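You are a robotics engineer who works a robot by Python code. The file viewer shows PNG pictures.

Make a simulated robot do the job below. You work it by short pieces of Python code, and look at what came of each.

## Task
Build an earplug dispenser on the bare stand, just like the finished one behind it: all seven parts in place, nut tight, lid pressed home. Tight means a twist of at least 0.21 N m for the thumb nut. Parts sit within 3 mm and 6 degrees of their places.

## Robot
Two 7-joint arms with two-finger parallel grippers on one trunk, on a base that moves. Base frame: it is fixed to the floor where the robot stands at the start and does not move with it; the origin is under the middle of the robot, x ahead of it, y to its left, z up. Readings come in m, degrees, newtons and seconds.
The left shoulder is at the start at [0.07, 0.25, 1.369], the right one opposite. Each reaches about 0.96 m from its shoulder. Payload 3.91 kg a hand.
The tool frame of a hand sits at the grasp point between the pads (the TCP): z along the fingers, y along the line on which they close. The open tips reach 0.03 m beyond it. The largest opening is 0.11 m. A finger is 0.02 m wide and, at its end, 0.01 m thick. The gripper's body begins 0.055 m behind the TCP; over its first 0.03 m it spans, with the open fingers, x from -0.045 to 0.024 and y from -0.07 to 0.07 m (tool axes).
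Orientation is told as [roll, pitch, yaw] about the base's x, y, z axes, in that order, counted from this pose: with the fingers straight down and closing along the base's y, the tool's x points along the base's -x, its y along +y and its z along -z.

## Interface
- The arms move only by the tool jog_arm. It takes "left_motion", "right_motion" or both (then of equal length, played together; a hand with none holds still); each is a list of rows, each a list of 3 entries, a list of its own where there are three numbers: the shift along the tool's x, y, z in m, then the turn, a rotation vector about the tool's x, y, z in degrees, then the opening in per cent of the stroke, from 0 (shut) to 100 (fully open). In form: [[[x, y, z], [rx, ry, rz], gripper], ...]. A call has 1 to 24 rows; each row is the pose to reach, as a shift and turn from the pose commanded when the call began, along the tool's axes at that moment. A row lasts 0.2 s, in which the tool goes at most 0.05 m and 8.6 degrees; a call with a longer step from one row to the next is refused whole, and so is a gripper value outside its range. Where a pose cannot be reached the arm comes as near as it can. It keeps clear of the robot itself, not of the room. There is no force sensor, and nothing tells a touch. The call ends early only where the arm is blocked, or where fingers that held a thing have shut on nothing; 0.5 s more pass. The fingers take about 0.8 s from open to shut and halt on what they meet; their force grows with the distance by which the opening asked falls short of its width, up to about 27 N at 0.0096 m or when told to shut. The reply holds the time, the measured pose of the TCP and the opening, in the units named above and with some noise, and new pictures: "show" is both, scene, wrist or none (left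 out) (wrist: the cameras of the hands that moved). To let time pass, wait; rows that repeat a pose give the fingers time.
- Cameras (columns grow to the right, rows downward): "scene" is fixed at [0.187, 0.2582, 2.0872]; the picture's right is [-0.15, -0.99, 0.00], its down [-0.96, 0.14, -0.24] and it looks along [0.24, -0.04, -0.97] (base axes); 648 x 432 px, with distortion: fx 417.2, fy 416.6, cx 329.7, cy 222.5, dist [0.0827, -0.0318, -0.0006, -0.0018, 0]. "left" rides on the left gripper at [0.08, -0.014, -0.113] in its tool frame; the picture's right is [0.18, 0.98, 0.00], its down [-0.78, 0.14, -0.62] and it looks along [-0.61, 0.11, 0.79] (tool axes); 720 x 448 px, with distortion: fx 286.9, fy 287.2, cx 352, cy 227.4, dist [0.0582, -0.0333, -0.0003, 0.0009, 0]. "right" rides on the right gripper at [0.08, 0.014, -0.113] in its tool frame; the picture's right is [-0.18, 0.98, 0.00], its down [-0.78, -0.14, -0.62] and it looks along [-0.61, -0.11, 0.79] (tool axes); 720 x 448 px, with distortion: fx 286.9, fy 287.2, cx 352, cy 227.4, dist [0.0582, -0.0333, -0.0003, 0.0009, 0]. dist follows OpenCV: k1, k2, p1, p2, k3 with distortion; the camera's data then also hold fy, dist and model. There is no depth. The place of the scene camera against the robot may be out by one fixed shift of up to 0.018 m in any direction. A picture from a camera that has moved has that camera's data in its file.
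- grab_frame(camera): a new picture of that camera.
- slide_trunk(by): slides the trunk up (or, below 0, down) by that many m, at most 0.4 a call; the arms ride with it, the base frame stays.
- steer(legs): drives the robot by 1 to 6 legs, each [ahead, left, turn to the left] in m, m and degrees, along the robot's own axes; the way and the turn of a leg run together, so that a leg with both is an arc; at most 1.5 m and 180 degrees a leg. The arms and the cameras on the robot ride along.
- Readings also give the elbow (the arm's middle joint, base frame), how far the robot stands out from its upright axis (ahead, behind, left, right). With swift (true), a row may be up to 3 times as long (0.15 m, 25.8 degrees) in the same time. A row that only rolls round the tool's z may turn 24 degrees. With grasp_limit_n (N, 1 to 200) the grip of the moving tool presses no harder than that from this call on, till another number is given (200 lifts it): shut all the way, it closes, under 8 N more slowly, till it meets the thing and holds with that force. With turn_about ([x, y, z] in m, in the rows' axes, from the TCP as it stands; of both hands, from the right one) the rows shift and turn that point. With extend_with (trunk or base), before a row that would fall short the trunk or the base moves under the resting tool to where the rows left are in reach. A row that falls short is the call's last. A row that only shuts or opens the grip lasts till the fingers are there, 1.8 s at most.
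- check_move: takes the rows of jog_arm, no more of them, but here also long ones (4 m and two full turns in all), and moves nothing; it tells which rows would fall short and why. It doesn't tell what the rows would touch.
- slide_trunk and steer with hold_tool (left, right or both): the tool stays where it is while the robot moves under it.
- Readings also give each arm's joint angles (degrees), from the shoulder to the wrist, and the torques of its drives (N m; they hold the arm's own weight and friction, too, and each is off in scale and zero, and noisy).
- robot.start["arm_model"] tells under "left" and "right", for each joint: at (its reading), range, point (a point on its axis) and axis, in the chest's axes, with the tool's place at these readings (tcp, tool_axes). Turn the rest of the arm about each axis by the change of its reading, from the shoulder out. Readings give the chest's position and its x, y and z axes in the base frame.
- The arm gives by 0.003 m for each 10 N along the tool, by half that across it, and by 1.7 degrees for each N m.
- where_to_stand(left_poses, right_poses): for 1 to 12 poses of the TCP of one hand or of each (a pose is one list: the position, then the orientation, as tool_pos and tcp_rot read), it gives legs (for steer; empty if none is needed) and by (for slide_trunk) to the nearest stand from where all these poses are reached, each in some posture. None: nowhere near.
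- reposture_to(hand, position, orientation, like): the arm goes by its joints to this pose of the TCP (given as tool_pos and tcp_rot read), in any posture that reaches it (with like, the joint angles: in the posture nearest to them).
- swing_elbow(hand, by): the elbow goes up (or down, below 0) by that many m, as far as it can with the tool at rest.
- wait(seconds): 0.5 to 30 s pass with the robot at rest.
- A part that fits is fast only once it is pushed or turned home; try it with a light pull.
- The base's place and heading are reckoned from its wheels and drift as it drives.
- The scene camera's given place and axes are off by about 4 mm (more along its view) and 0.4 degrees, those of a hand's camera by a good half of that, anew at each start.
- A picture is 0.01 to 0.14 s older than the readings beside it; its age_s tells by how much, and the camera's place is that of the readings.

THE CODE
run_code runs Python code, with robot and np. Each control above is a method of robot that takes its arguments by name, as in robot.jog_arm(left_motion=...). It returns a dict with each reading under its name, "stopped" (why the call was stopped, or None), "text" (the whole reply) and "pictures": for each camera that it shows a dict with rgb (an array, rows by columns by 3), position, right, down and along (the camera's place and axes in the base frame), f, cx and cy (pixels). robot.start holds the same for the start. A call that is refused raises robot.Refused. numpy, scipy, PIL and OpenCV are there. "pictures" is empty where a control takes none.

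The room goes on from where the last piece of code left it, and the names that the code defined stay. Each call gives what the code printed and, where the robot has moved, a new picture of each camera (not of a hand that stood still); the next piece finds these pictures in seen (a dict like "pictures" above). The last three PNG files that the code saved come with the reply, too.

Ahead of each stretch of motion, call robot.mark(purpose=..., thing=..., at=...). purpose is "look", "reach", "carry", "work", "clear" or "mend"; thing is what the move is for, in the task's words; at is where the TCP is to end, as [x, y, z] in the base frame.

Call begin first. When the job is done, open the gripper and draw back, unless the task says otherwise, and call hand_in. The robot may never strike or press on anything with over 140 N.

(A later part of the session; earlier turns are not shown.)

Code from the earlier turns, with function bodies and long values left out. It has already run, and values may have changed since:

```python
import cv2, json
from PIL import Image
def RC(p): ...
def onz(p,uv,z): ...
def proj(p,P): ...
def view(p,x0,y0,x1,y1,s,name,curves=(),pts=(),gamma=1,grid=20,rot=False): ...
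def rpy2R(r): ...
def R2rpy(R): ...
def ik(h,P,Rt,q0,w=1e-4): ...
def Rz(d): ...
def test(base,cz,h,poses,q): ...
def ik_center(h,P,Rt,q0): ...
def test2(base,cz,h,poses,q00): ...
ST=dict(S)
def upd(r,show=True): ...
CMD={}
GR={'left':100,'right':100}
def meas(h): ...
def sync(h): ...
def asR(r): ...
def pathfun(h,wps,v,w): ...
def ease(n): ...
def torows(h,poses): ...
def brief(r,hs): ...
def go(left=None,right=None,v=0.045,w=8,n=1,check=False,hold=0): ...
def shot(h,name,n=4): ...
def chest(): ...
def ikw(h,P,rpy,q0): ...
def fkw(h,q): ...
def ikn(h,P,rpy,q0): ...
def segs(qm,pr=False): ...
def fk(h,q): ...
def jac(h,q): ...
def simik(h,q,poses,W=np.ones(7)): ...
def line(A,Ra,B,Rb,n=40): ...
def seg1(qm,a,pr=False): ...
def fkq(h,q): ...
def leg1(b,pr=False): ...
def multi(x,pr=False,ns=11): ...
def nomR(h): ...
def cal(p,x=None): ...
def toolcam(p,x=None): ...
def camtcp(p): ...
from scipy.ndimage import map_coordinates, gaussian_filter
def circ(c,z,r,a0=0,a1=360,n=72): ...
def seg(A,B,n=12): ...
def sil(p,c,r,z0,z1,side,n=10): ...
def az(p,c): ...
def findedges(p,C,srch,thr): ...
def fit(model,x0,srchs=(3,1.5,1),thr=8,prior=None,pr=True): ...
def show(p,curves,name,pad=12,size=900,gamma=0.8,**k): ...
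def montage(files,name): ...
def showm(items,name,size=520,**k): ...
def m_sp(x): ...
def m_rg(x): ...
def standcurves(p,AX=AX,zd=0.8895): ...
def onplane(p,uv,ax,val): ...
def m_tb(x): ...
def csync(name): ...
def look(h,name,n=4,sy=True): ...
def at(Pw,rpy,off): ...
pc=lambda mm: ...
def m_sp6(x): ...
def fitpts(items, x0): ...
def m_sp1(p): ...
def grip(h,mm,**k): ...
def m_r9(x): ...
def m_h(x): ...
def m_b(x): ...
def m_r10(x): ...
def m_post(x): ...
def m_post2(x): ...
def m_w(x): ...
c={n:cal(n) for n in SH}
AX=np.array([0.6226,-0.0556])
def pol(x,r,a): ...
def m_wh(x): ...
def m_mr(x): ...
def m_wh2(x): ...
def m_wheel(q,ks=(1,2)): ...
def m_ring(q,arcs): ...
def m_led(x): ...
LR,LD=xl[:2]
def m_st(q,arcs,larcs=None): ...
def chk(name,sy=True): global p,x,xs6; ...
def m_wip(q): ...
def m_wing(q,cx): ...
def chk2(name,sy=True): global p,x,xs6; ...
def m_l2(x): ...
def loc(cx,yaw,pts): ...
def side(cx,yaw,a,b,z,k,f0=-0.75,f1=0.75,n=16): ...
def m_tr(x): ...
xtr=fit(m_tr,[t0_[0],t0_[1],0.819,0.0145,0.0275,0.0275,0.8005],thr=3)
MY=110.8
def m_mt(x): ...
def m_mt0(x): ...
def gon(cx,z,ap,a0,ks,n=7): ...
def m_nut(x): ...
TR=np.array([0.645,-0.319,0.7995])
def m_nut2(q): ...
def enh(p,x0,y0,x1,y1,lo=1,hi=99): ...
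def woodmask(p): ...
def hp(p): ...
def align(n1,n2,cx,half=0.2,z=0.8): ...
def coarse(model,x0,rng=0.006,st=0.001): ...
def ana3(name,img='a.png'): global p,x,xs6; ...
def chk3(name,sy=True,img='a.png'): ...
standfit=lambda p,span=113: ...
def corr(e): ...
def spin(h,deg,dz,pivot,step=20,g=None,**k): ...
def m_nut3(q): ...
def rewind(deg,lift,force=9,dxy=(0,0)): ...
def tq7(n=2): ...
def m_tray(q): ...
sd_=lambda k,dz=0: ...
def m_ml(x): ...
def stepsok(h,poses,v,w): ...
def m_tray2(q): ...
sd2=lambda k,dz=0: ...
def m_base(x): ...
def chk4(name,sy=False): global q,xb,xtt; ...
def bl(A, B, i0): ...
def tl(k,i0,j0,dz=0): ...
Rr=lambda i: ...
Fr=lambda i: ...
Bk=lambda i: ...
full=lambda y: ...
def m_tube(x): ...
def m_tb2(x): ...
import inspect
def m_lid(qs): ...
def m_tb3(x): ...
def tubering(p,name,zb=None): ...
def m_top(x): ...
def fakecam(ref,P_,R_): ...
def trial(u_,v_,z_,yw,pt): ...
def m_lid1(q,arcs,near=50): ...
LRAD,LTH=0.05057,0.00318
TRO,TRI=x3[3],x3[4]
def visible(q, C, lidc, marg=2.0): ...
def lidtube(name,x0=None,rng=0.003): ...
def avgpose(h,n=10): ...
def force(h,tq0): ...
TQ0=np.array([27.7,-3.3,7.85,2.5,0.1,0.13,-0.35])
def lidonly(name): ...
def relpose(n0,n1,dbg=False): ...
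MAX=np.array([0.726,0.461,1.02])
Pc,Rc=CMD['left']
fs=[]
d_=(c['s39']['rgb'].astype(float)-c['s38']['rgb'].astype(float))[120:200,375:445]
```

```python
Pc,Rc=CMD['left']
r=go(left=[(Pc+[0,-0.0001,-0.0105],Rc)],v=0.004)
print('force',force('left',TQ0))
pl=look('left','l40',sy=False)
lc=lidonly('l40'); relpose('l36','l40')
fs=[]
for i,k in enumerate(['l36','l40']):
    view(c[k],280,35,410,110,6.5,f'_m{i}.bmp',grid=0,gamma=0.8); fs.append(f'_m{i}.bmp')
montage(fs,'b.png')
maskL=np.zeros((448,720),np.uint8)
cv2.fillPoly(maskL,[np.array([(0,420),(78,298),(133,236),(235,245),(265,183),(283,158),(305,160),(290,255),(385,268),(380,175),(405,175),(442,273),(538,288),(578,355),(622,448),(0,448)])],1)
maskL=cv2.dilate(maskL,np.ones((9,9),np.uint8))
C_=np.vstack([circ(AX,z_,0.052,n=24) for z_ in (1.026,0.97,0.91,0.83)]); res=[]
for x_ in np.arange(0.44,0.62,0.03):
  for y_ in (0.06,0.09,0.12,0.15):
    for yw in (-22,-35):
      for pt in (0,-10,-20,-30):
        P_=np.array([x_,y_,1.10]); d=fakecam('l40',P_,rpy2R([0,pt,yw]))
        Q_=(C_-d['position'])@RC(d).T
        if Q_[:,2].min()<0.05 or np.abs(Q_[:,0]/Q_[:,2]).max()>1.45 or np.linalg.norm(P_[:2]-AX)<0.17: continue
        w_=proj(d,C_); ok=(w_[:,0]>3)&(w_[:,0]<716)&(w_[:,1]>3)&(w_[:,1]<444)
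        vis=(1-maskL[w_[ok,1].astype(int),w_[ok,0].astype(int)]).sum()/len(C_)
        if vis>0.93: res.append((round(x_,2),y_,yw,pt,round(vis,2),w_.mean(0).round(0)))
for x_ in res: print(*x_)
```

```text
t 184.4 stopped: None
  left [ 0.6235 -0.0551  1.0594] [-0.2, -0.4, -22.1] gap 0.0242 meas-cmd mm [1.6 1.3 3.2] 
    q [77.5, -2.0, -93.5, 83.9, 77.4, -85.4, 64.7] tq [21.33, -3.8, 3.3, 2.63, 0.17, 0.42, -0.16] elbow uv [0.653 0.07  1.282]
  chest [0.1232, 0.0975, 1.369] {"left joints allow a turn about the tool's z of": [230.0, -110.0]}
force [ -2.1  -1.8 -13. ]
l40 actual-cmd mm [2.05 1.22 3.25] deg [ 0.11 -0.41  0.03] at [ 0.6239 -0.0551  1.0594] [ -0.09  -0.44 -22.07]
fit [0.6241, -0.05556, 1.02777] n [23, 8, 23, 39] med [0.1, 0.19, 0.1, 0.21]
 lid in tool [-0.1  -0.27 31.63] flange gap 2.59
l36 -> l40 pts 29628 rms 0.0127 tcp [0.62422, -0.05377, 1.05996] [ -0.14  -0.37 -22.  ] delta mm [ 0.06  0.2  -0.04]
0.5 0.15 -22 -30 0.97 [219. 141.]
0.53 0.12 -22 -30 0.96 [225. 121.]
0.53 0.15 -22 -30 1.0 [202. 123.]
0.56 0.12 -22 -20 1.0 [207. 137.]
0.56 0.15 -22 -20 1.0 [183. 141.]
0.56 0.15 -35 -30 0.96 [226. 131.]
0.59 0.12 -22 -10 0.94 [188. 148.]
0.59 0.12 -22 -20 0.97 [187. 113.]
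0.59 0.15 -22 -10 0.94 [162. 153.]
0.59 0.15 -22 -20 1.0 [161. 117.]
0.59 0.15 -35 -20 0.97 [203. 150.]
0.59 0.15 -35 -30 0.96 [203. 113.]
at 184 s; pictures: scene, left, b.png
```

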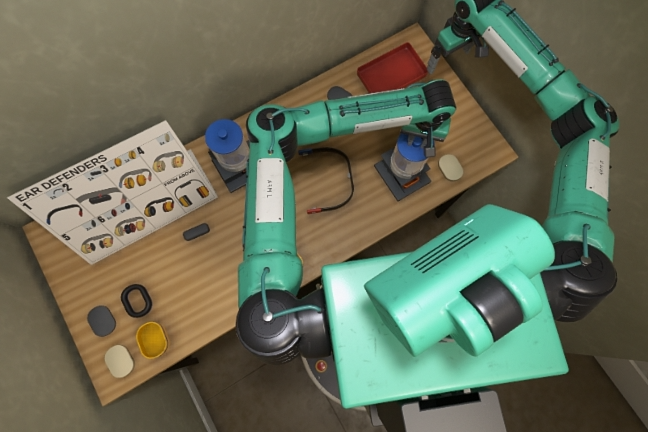

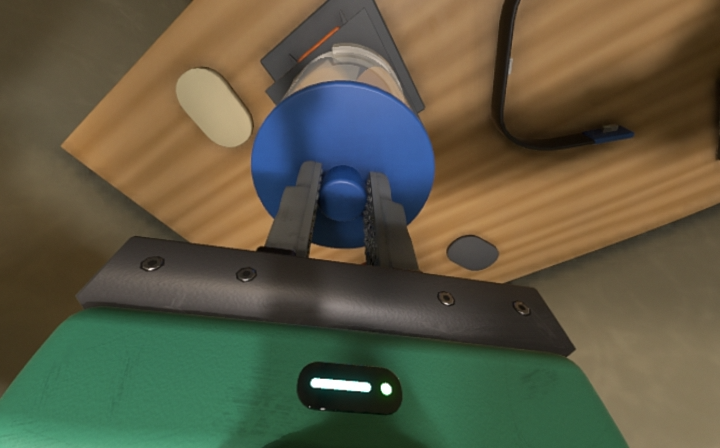

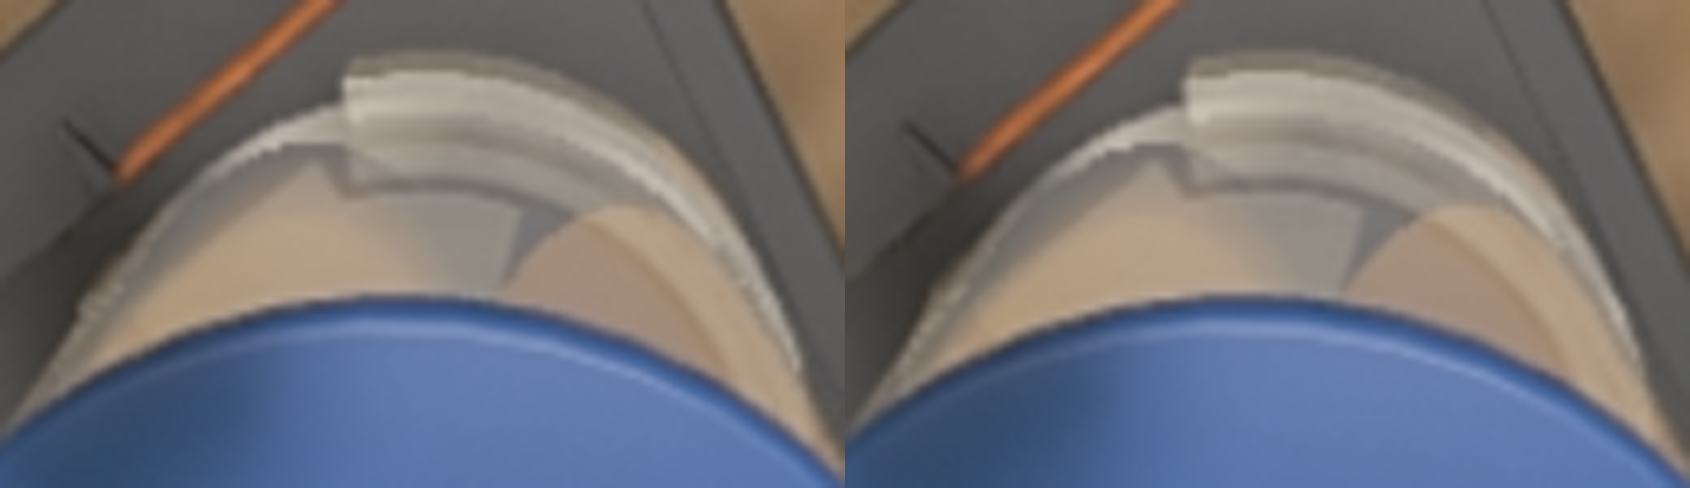

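```python
robot.mark(purpose='clear',thing='lid',at=[0.53,0.15,1.10])
Pc,Rc=CMD['left']; d_=[0,0,-0.0038]
r=upd(robot.jog_arm(left_motion=[[d_,[0,0,0],GR['left']],[d_,[0,0,0],pc(70)]]),False)
CMD['left']=(Pc+Rc@np.array(d_),Rc); GR['left']=pc(70); brief(r,['left'])
if ST['left_finger_gap']>0.05:
    Pc,Rc=CMD['left']
    r=go(left=[(Pc+[0,0.001,0.03],Rc,85),([0.612,-0.03,1.112],[0,-3,-22],100),([0.57,0.06,1.115],[0,-16,-22],100),([0.53,0.15,1.10],[0,-28,-22],100)],v=0.04)
    pl=look('left','l41',n=8)
    view(pl,60,0,340,260,4,'a.png',grid=0,gamma=0.8,rot=True)
    s=look('scene','s41',n=8)
```

```text
t 185.1 stopped: None
  left [ 0.624  -0.0558  1.0566] [-0.1, -0.3, -22.1] gap 0.07 meas-cmd mm [ 2.1  0.5 -3.4] 
    q [77.5, -2.2, -93.5, 83.6, 77.5, -85.5, 64.6] tq [27.7, -3.37, 7.02, 2.86, 0.15, -0.02, -0.27] elbow uv [0.653 0.069 1.282]
  chest [0.1248, 0.0962, 1.3694] {"left joints allow a turn about the tool's z of": [230.0, -110.0]}
t 187.7 stopped: None
  left [0.5286 0.1515 1.0975] [0.3, -27.9, -22.1] gap 0.11 meas-cmd mm [-1.4  1.5 -2.5] 
    q [80.4, 31.5, -101.7, 137.3, 43.9, -83.7, 88.3] tq [22.05, -1.0, 6.27, 3.75, -0.15, 0.0, -0.25] elbow uv [0.703 0.297 1.307]
  chest [0.1234, 0.0993, 1.3688] {"left joints allow a turn about the tool's z of": [310.0, -140.0]}
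l41 actual-cmd mm [-0.94  1.5  -0.48] deg [0.32 0.08 0.19] at [0.5291 0.1515 1.0995] [  0.3  -27.81 -21.95]
at 188 s; pictures: scene, left, a.png
```

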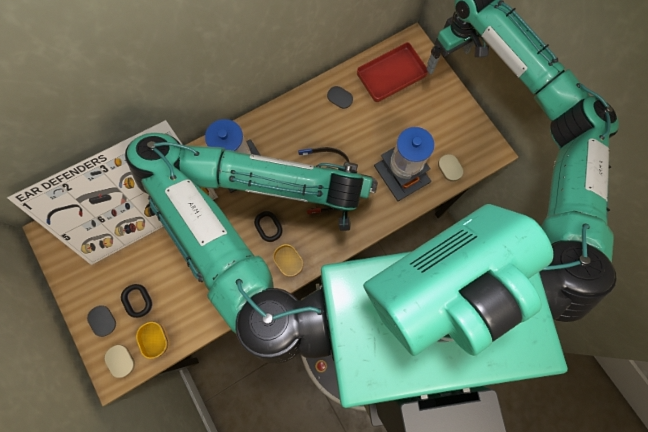

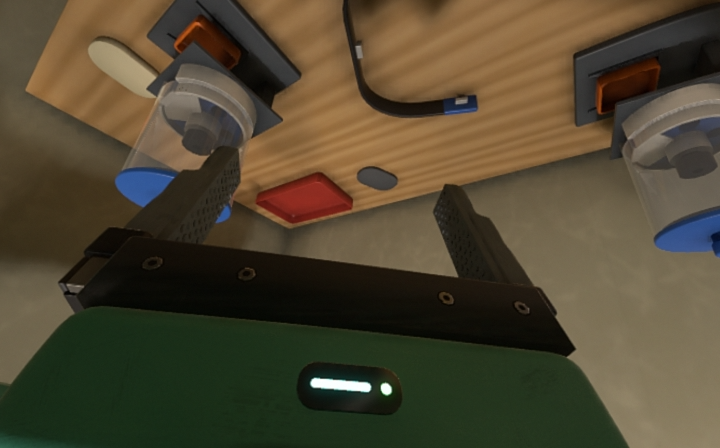

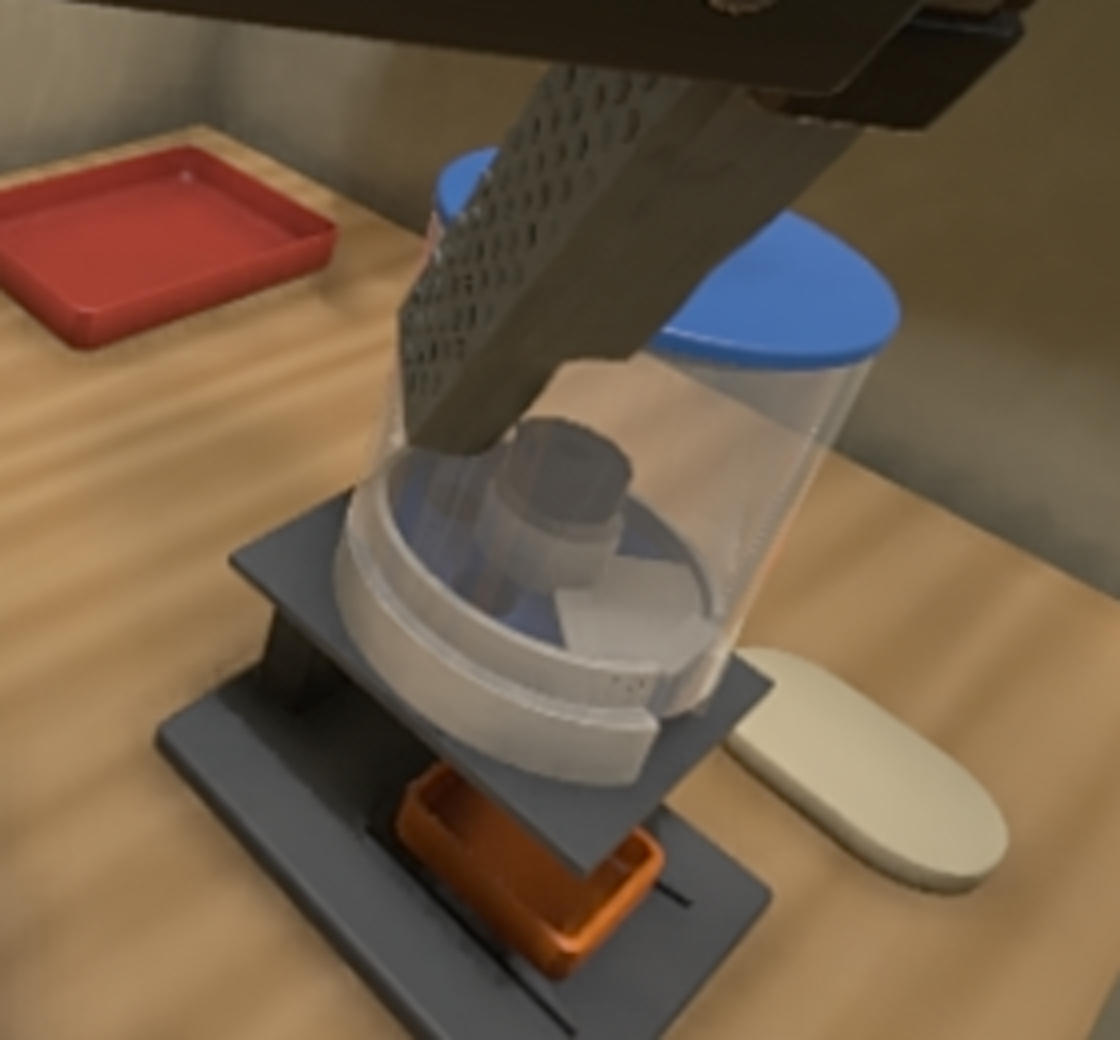

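```python
q=c['l41']; its=[]
for nm,ax,arcL,arcT in (('mine',AX,(-65,30),[(100,150),(-125,-95)]),('model',MAX[:2],(-25,35),[(-130,-90)])):
    a=az(q,ax)
    def m_(x,a=a,nm=nm,arcL=arcL,arcT=arcT):
        o=[(q,circ(x,x[2]-0.022,LR,a+arcL[0],a+arcL[1],40)),(q,circ(x,x[2],LR,a+arcL[0],a+arcL[1],40))]
        o+=[(q,circ(x,x[2]+x[3],LRAD,a+b0,a+b1,20)) for b0,b1 in arcT]
        b0,b1=(20,80) if nm=='mine' else (-80,-15)
        o+=[(q,circ(x,x[2]+x[3]-0.004,LRAD,a+b0,a+b1,30))]
        return o
    x_=fit(m_,coarse(m_,[*ax,0.912,0.114],0.004),srchs=(2.5,1.5,1),thr=3,prior=lambda x:[(x[2]-0.912)*500]); its+=m_(x_); print(nm,'lid top above ledge mm',round(x_[3]*1000,1))
showm(its[:5],'a.png',size=700)
view(q,135,0,310,110,6,'_m0.bmp',gamma=0.5,grid=10); view(q,565,20,700,135,6,'_m1.bmp',gamma=0.5,grid=10); montage(['_m0.bmp','_m1.bmp'],'b.png')
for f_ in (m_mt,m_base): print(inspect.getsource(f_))
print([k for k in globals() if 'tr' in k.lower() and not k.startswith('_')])
```

```text
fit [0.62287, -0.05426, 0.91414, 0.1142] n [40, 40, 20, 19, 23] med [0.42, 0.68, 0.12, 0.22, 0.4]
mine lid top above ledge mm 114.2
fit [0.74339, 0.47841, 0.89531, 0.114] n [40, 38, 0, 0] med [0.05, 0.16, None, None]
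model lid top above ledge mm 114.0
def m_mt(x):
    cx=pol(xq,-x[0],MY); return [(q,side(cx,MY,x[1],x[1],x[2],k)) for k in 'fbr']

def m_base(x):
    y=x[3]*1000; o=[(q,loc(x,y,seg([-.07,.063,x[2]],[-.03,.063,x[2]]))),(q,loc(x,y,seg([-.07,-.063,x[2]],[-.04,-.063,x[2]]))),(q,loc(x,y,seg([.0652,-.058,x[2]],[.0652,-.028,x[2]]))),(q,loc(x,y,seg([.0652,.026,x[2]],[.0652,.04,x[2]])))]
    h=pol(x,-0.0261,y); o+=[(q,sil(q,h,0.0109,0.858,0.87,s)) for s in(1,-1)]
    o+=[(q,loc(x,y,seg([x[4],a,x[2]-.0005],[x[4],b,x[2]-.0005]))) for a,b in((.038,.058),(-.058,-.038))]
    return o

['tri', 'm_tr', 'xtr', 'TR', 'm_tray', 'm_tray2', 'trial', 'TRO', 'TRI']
at 188 s; pictures: a.png, b.png
```

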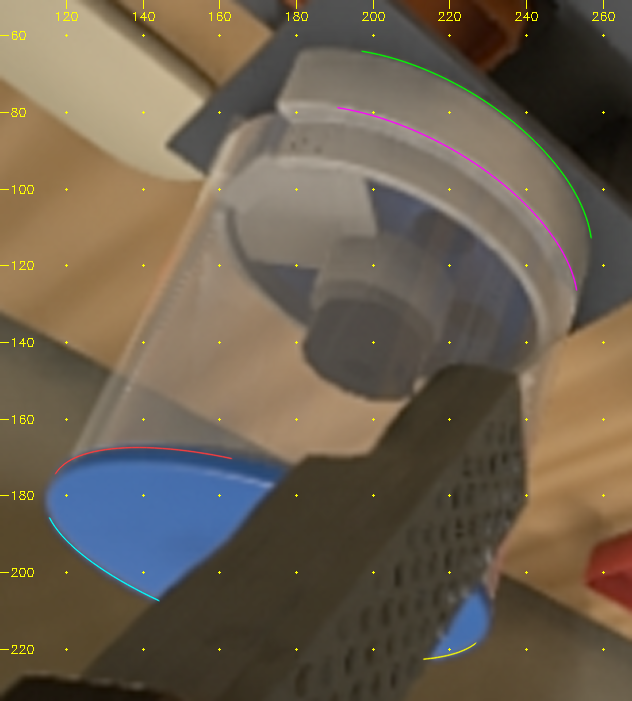

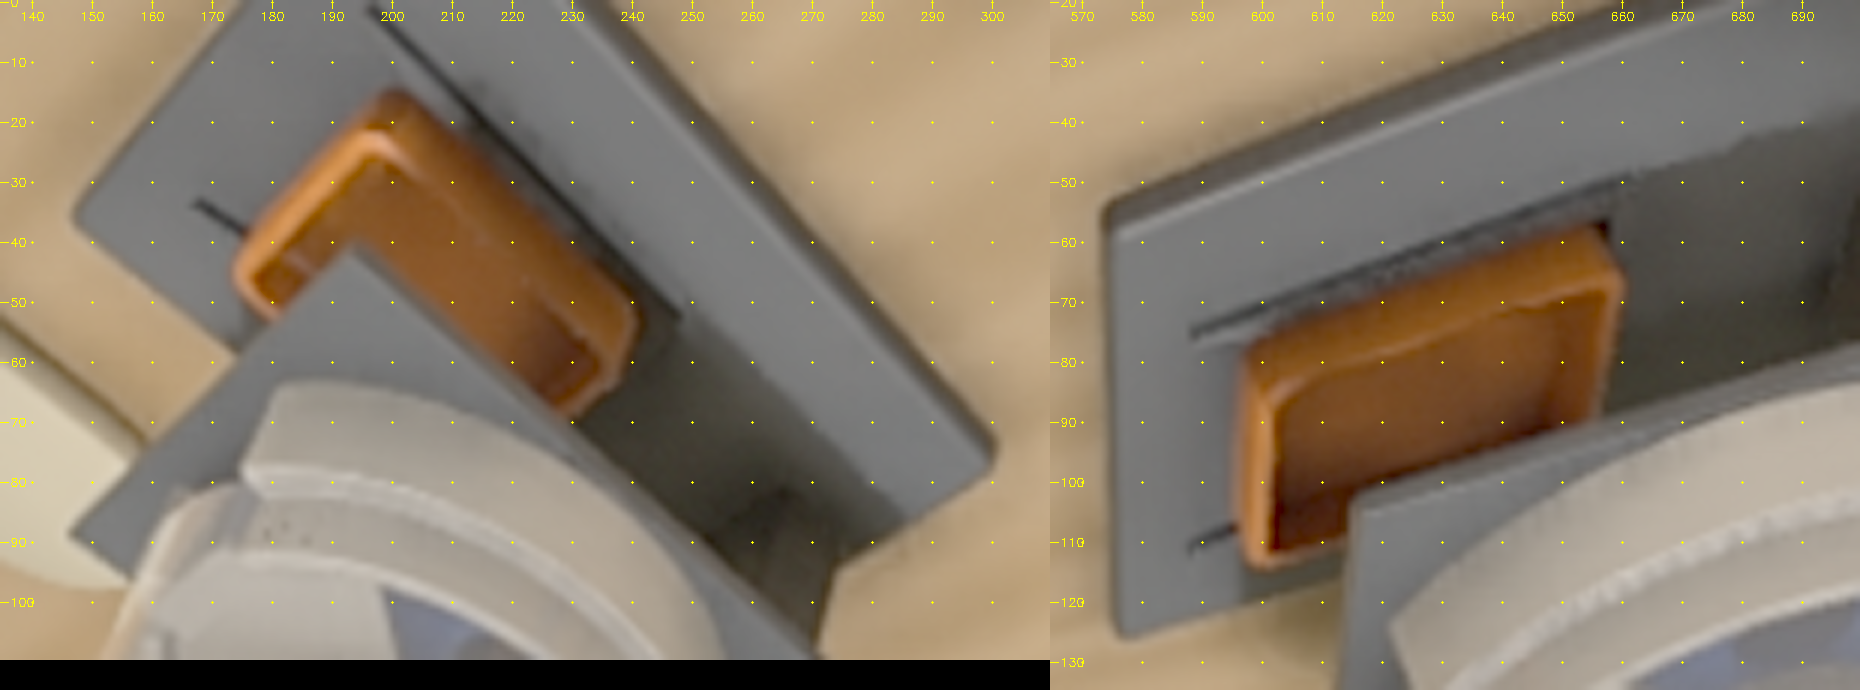

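```python
print(TR, xtr, MY); 
q=c['l41']
for nm,cs,sd,gd,rim,rimb,rims in (('model',[(574.3,59),(575.0,125)],(670,24),[(588,76),(587.5,111.5)],[(595.8,90),(595.8,108)],[(659.8,70),(657,88)],[(610,113.2)]),
                        ('mine',[(146.6,35.6),(173,1)],(300,77),[(167,33.5),(196,1.5)],[(178,36),(190,24.5)],[(238.5,62),(232,67.5)],[(176,50.5)])):
    A_,B_=[onz(q,w_,0.812) for w_ in cs]; v_=(B_-A_)/np.linalg.norm(B_-A_); u_=np.array([v_[1],-v_[0],0])
    if u_[0]<0: u_=-u_
    print(nm,'yaw',np.degrees(np.arctan2(u_[1],u_[0])).round(1))
    f_=lambda w_,z_:np.round([(onz(q,w_,z_)-A_)@u_*1000,(onz(q,w_,z_)-A_)@v_*1000],1).tolist()
    print('  guides',[f_(w_,0.815) for w_ in gd],'side',f_(sd,0.812))
    for z_ in (0.830,0.834,0.838): print('  z',z_,'front',[f_(w_,z_) for w_ in rim],'back',[f_(w_,z_) for w_ in rimb],'far side',[f_(w_,z_) for w_ in rims])
```

```text
[ 0.645  -0.319   0.7995] [ 0.6451 -0.319   0.8172  0.0159  0.0254  0.0253  0.7983] 110.8
model yaw -68.2
  guides [[-13.0, 31.8], [-13.7, 98.1]] side [-86.9, 1.4]
  z 0.83 front [[-17.9, 44.1], [-19.1, 77.8]] back [[-77.9, 46.0], [-79.1, 75.7]] far side [[-34.8, 97.3]]
  z 0.834 front [[-17.0, 39.6], [-18.1, 72.9]] back [[-76.2, 41.5], [-77.4, 70.8]] far side [[-33.6, 92.1]]
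  z 0.838 front [[-16.0, 35.1], [-17.1, 67.9]] back [[-74.5, 36.9], [-75.7, 65.9]] far side [[-32.4, 86.9]]
mine yaw 23.1
  guides [[13.1, 28.4], [14.8, 94.7]] side [145.0, 124.7]
  z 0.83 front [[20.4, 51.5], [21.7, 77.2]] back [[79.4, 85.0], [79.4, 70.8]] far side [[27.8, 30.5]]
  z 0.834 front [[19.8, 55.3], [21.1, 80.7]] back [[78.2, 88.4], [78.2, 74.4]] far side [[27.2, 34.6]]
  z 0.838 front [[19.3, 59.1], [20.6, 84.2]] back [[77.0, 91.8], [76.9, 78.0]] far side [[26.5, 38.7]]
at 188 s; pictures: none, as the robot has not moved
```

```python
def trayfit(name,ax,yaw,base,tray,ZB=0.812,ZTR=0.830,rng=0.004):
    q=c[name]
    E={'f':lambda a,b:([-.0775,a,ZB],[-.0775,b,ZB]),'l':lambda a,b:([a,.063,ZB],[b,.063,ZB]),'r':lambda a,b:([a,-.063,ZB],[b,-.063,ZB]),'b':lambda a,b:([.0652,a,ZB],[.0652,b,ZB]),
       'L':lambda a,b:([a,.063,.8005],[b,.063,.8005]),'R':lambda a,b:([a,-.063,.8005],[b,-.063,.8005])}
    mb_=lambda x:[(q,loc(x,x[2]*1000,seg(*E[k](a,b),20))) for k,a,b in base]
    xs_=fit(mb_,coarse(mb_,[*ax,yaw/1000],rng),srchs=(2,1.2,1),thr=5,prior=lambda x:[(x[2]*1000-yaw)*1],pr=False)
    def mt_(x):
        cx=loc(xs_,xs_[2]*1000,[[x[0],x[1],0]])[0]
        return [(q,side(cx,(xs_[2]+x[2])*1000,.0279,.0279,z_,k,f0,f1)) for k,z_,f0,f1 in tray]
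    xt_=fit(mt_,coarse(mt_,[-0.027,0,0],0.003,0.0005),srchs=(2,1.2,1),thr=5,prior=lambda x:[x[1]*100,x[2]*100],pr=False)
    print(name,'stand',xs_.round(4),'tray u,v mm, yaw',(xt_*1000).round(1)); return mb_(xs_)+mt_(xt_)
Z1,Z0=0.8295,0.8135
i1=trayfit('l41',AX,22.3,[('f',-.055,.02),('r',-.07,-.045),('L',-.03,.055),('b',.03,.058)],[('f',Z1,-.7,.7),('b',Z1,.2,.7),('r',Z1,-.8,-.55),('l',Z0,-.7,.7)])
showm(i1,'_a.bmp',size=800)
i2=trayfit('l41',MAX[:2],111,[('f',-.055,.055),('l',-.07,-.05),('R',-.07,-.01)],[('f',Z1,-.7,.7),('b',Z1,-.7,.3),('l',Z1,-.8,-.45),('r',Z0,-.7,.7)])
showm(i2,'_b.bmp',size=800); montage(['_a.bmp','_b.bmp'],'a.png')
fs=[]
for k in ('r33','r35','r37'):
    i3=trayfit(k,MAX[:2],111,[('f',-.055,.055),('l',-.07,-.04),('R',-.07,-.0)],[('f',Z0,-.7,.7),('b',Z1,-.7,.3),('l',Z1,-.7,.0),('r',Z0,-.7,.7)],rng=0.008)
    showm(i3,f'_{k}.bmp',size=560); fs.append(f'_{k}.bmp')
montage(fs,'b.png')
fs=[]
for k in ('r35','r37'):
    i3=trayfit(k,AX,22.3,[('f',-.055,.02),('l',-.07,-.05),('r',-.07,-.05)],[('f',Z1,-.7,.7),('l',Z1,-.85,-.6),('r',Z1,-.85,-.6)])
    showm(i3,f'_{k}.bmp',size=850); fs.append(f'_{k}.bmp')
montage(fs,'c.png')
```

```text
l41 stand [ 0.6256 -0.0565  0.023 ] tray u,v mm, yaw [-26.4  -2.2  -2.2]
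l41 stand [0.7249 0.4634 0.1121] tray u,v mm, yaw [-24.3  -4.9   0.5]
r33 stand [0.7196 0.4534 0.1121] tray u,v mm, yaw [-27.    2.2  -1.6]
r35 stand [0.718  0.4526 0.112 ] tray u,v mm, yaw [-23.6   3.7   2.2]
r37 stand [0.72   0.4524 0.1122] tray u,v mm, yaw [-22.9   3.5  -0.3]
r35 stand [ 0.6236 -0.0526  0.0222] tray u,v mm, yaw [-27.2  -2.7  -0.6]
r37 stand [ 0.626  -0.0532  0.0222] tray u,v mm, yaw [-27.3  -2.7  -0.3]
at 188 s; pictures: a.png, b.png, c.png
```

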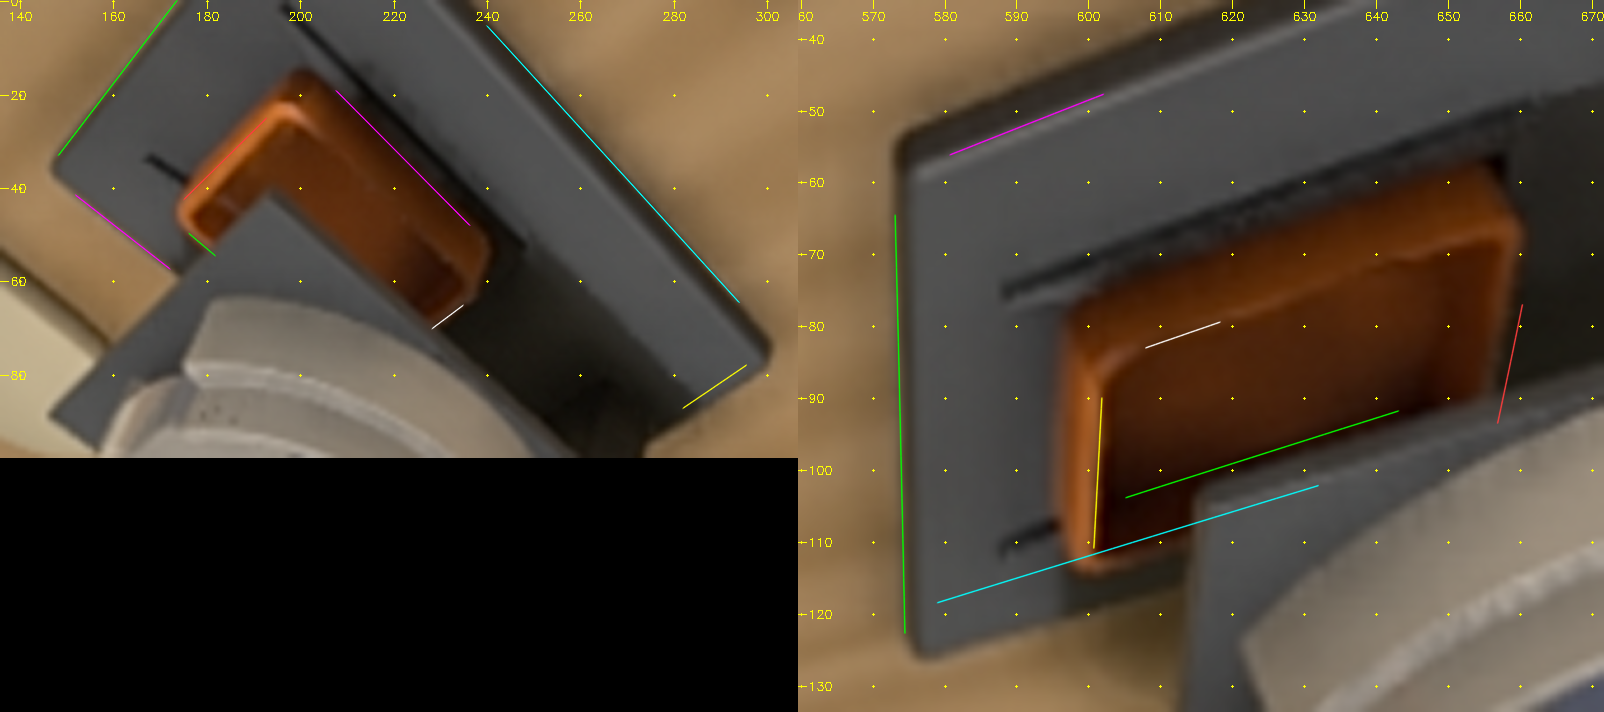

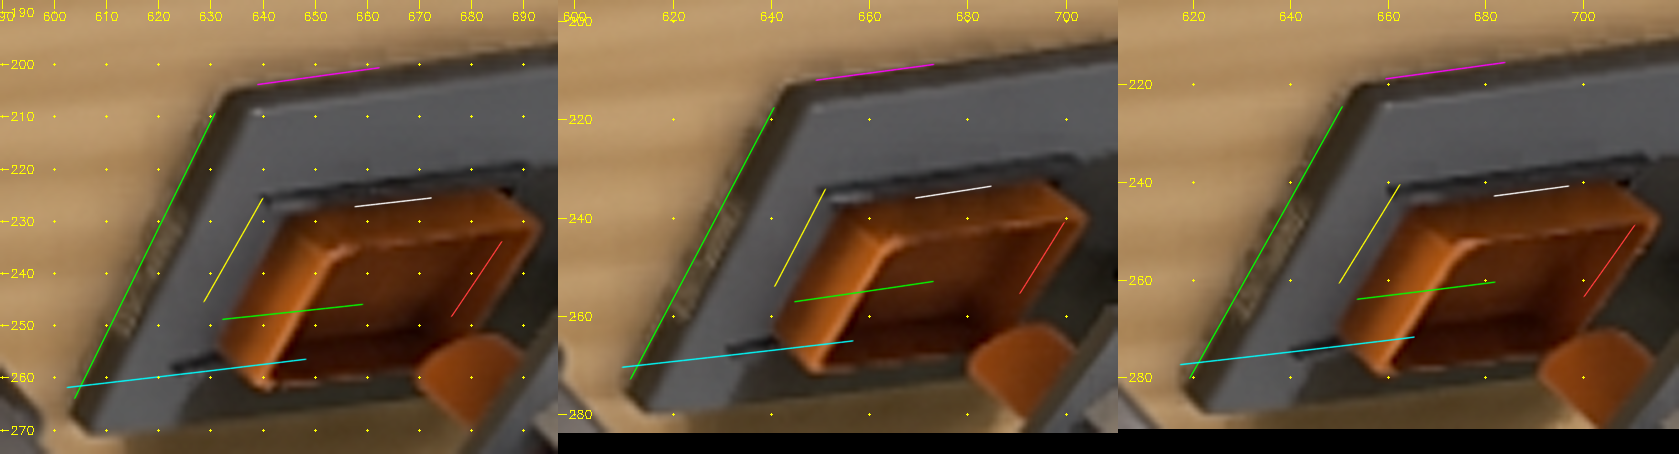

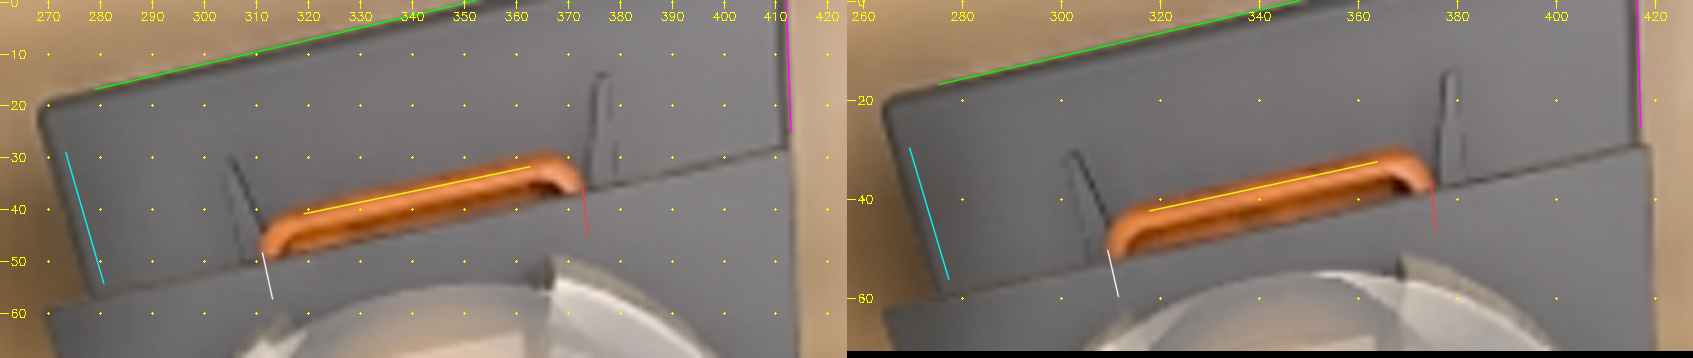

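```python
def chroma(name):
    d=dict(c[name]); a_=d['rgb'].astype(float); g_=(a_[...,0]-a_[...,2])*1.6+40; d['rgb']=np.clip(np.dstack([g_]*3),0,255).astype(np.float32); return d
VW=[('l41',0,[('f',-.055,.02),('r',-.07,-.045),('l',-.03,.055),('b',.03,.058)],[('f',-.7,.7),('b',.25,.7),('r',-.8,-.55),('l',-.7,.7)]),
    ('r35',0,[('f',-.055,.0),('l',-.07,-.05),('r',-.07,-.045)],[('f',-.7,.7),('l',-.84,-.76),('r',-.84,-.76)]),
    ('r37',0,[('f',-.055,.0),('l',-.07,-.05),('r',-.07,-.045)],[('f',-.7,.7),('l',-.84,-.76),('r',-.84,-.76)]),
    ('l40',0,[('f',-.055,.04),('l',-.05,.055),('r',-.07,-.045)],[('f',-.7,.7)]),
    ('l41',1,[('f',-.055,.055),('r',-.07,-.04),('l',-.07,.0)],[('f',-.7,.7),('b',-.3,.7),('r',-.8,-.45),('l',-.7,.7)]),
    ('l0',1,[('f',-.01,.055),('l',-.07,.055),('b',.03,.058)],[('f',-.6,.7),('l',-.7,.4),('r',-.8,-.55)])]
VW+=[(k,1,[('f',-.055,.055),('r',-.07,-.02),('l',-.07,-.01)],[('f',-.7,.7),('b',-.2,.7),('r',-.7,.0),('l',-.7,.6)]) for k in ('r33','r35','r37')]
CH={k:chroma(k) for k in {v_[0] for v_ in VW}}
def boxedge(q,xs_,k,a,b,u0,u1,v0,v1,z0,z1):
    cl=Rz(xs_[2]*1000).T@(np.array(q['position'])-[xs_[0],xs_[1],0])
    out={'f':cl[0]<u0,'b':cl[0]>u1,'r':cl[1]<v0,'l':cl[1]>v1}[k]; z_=z0 if out else z1
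    P_={'f':([u0,a,z_],[u0,b,z_]),'b':([u1,a,z_],[u1,b,z_]),'r':([a,v0,z_],[b,v0,z_]),'l':([a,v1,z_],[b,v1,z_])}[k]
    return (q,loc(xs_,xs_[2]*1000,seg(*P_,16)))
# x: front, half width, tray half, tray top, tray bottom, (u,v) mine, (u,v) model, then a pose for each view
def mall(x,Q=CH,only=None):
    o=[]
    for i,(k,w_,bs,tr) in enumerate(VW):
        if only is not None and i not in only: continue
        xs_=x[9+3*i:12+3*i]; tu,tv=x[5+2*w_:7+2*w_]; h_=x[2]
        o+=[boxedge(Q[k],xs_,s_,a,b,x[0],.0652,-x[1],x[1],.8005,.812) for s_,a,b in bs]
        o+=[boxedge(Q[k],xs_,s_,(tv if s_ in 'fb' else tu)+a*h_,(tv if s_ in 'fb' else tu)+b*h_,tu-h_,tu+h_,tv-h_,tv+h_,x[4] if s_ in 'lr' else .813,x[3]) for s_,a,b in tr]
    return o
x0=np.array([-.0785,.0652,.0283,.8295,.815,-.027,0,-.027,0]+sum([[*AX,.0223] if v_[1]==0 else [*MAX[:2],.1118] for v_ in VW],[]))
for i in range(len(VW)):
    def m1(y,i=i):
        x=x0.copy(); x[9+3*i:12+3*i]=y; return mall(x,only=[i])
    x0[9+3*i:12+3*i]=coarse(m1,x0[9+3*i:12+3*i],0.008)
xf=fit(mall,x0,srchs=(3,2,1.5,1.2),thr=3,prior=lambda x:np.r_[(x[3]-.8295)*1000,(x[4]-.815)*1000,(x[11::3]-x0[11::3])*1000],pr=False)
print('shape',(xf[:5]*1000).round(1),'\nmine u,v',(xf[5:7]*1000).round(2),'model u,v',(xf[7:9]*1000).round(2)); print(xf[9:].reshape(-1,3))
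fs=[]
for i in range(len(VW)): showm(mall(xf,c,[i]),f'_v{i}.bmp',size=560); fs.append(f'_v{i}.bmp')
montage([fs[0],fs[2],fs[3]],'a.png'); montage([fs[4],fs[5],fs[7]],'b.png')
```

```text
shape [-78.2  64.4  27.9 829.6 814.5] 
mine u,v [-28.21  -0.85] model u,v [-28.59  -1.22]
[[ 0.6283 -0.0561  0.0216]
 [ 0.6252 -0.054   0.022 ]
 [ 0.6277 -0.0545  0.022 ]
 [ 0.6271 -0.055   0.0224]
 [ 0.727   0.4672  0.1122]
 [ 0.726   0.4664  0.1122]
 [ 0.7258  0.4684  0.112 ]
 [ 0.7243  0.4683  0.1119]
 [ 0.7266  0.4694  0.112 ]]
at 188 s; pictures: a.png, b.png
```

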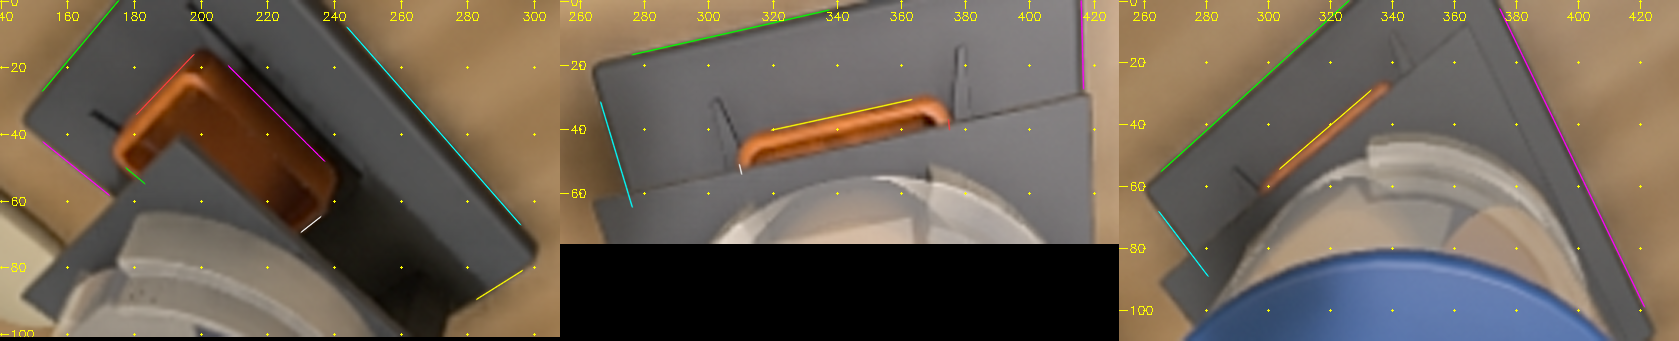

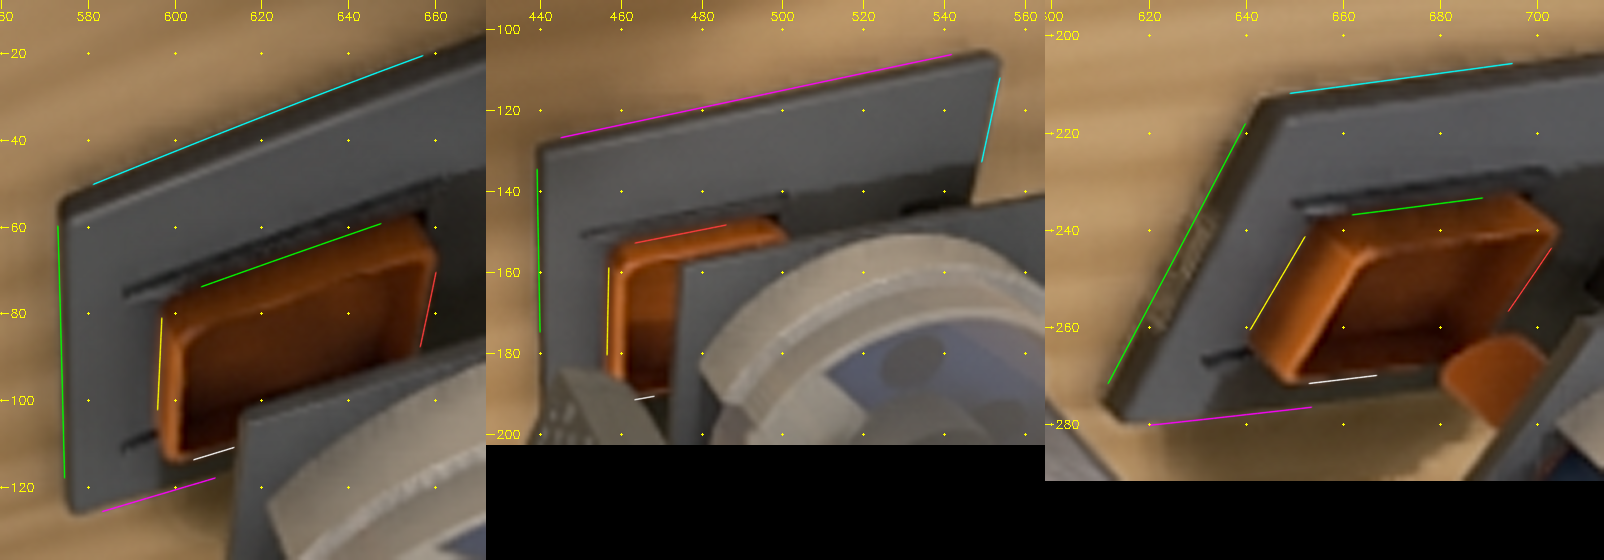

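```python
view(robot.start['pictures']['scene'],0,0,648,432,1.6,'a.png',grid=0)
view(c['s41'],0,0,648,432,1.6,'b.png',grid=0)
print(ST['left_finger_gap'],ST['right_finger_gap'])
```

```text
0.11 0.1098
at 188 s; pictures: a.png, b.png
```

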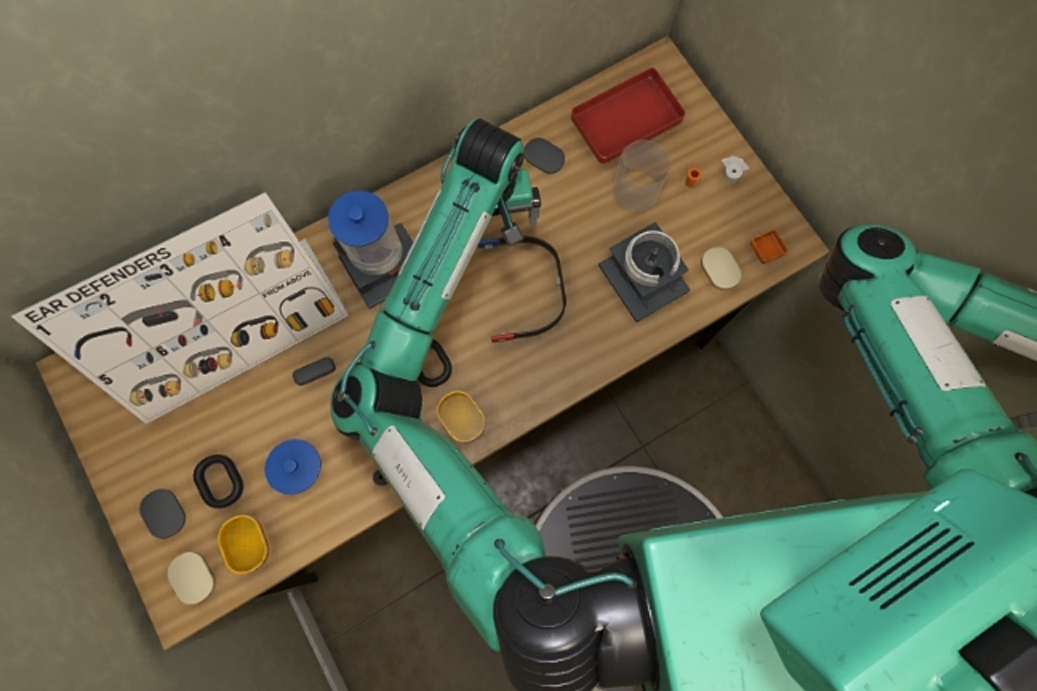

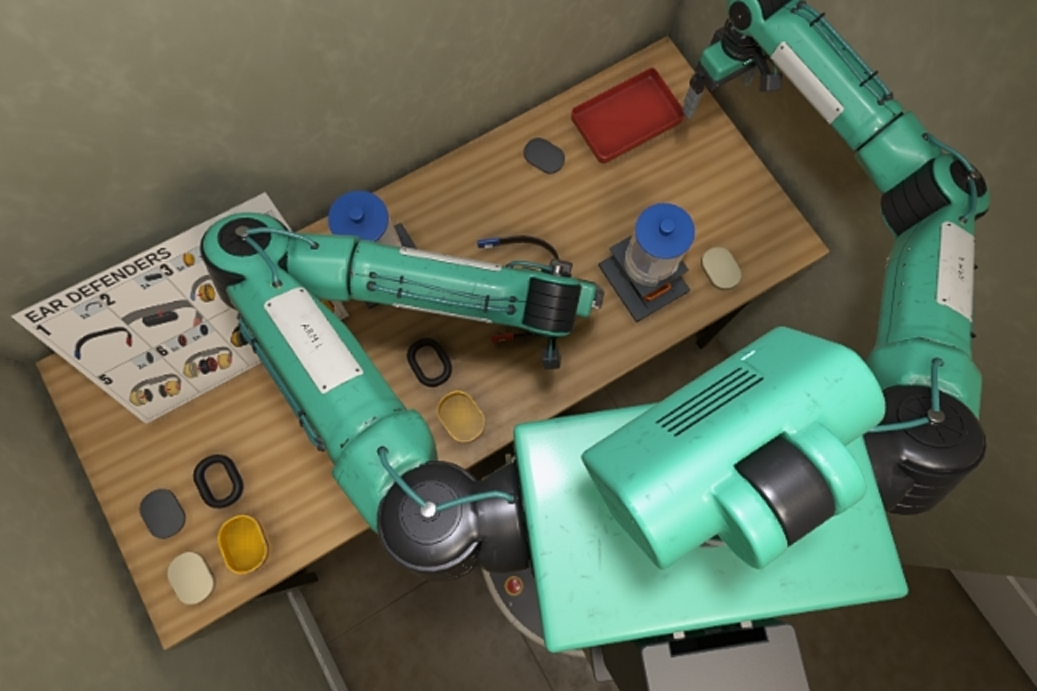

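Request:
hand_in()

```text
Handed in.
```

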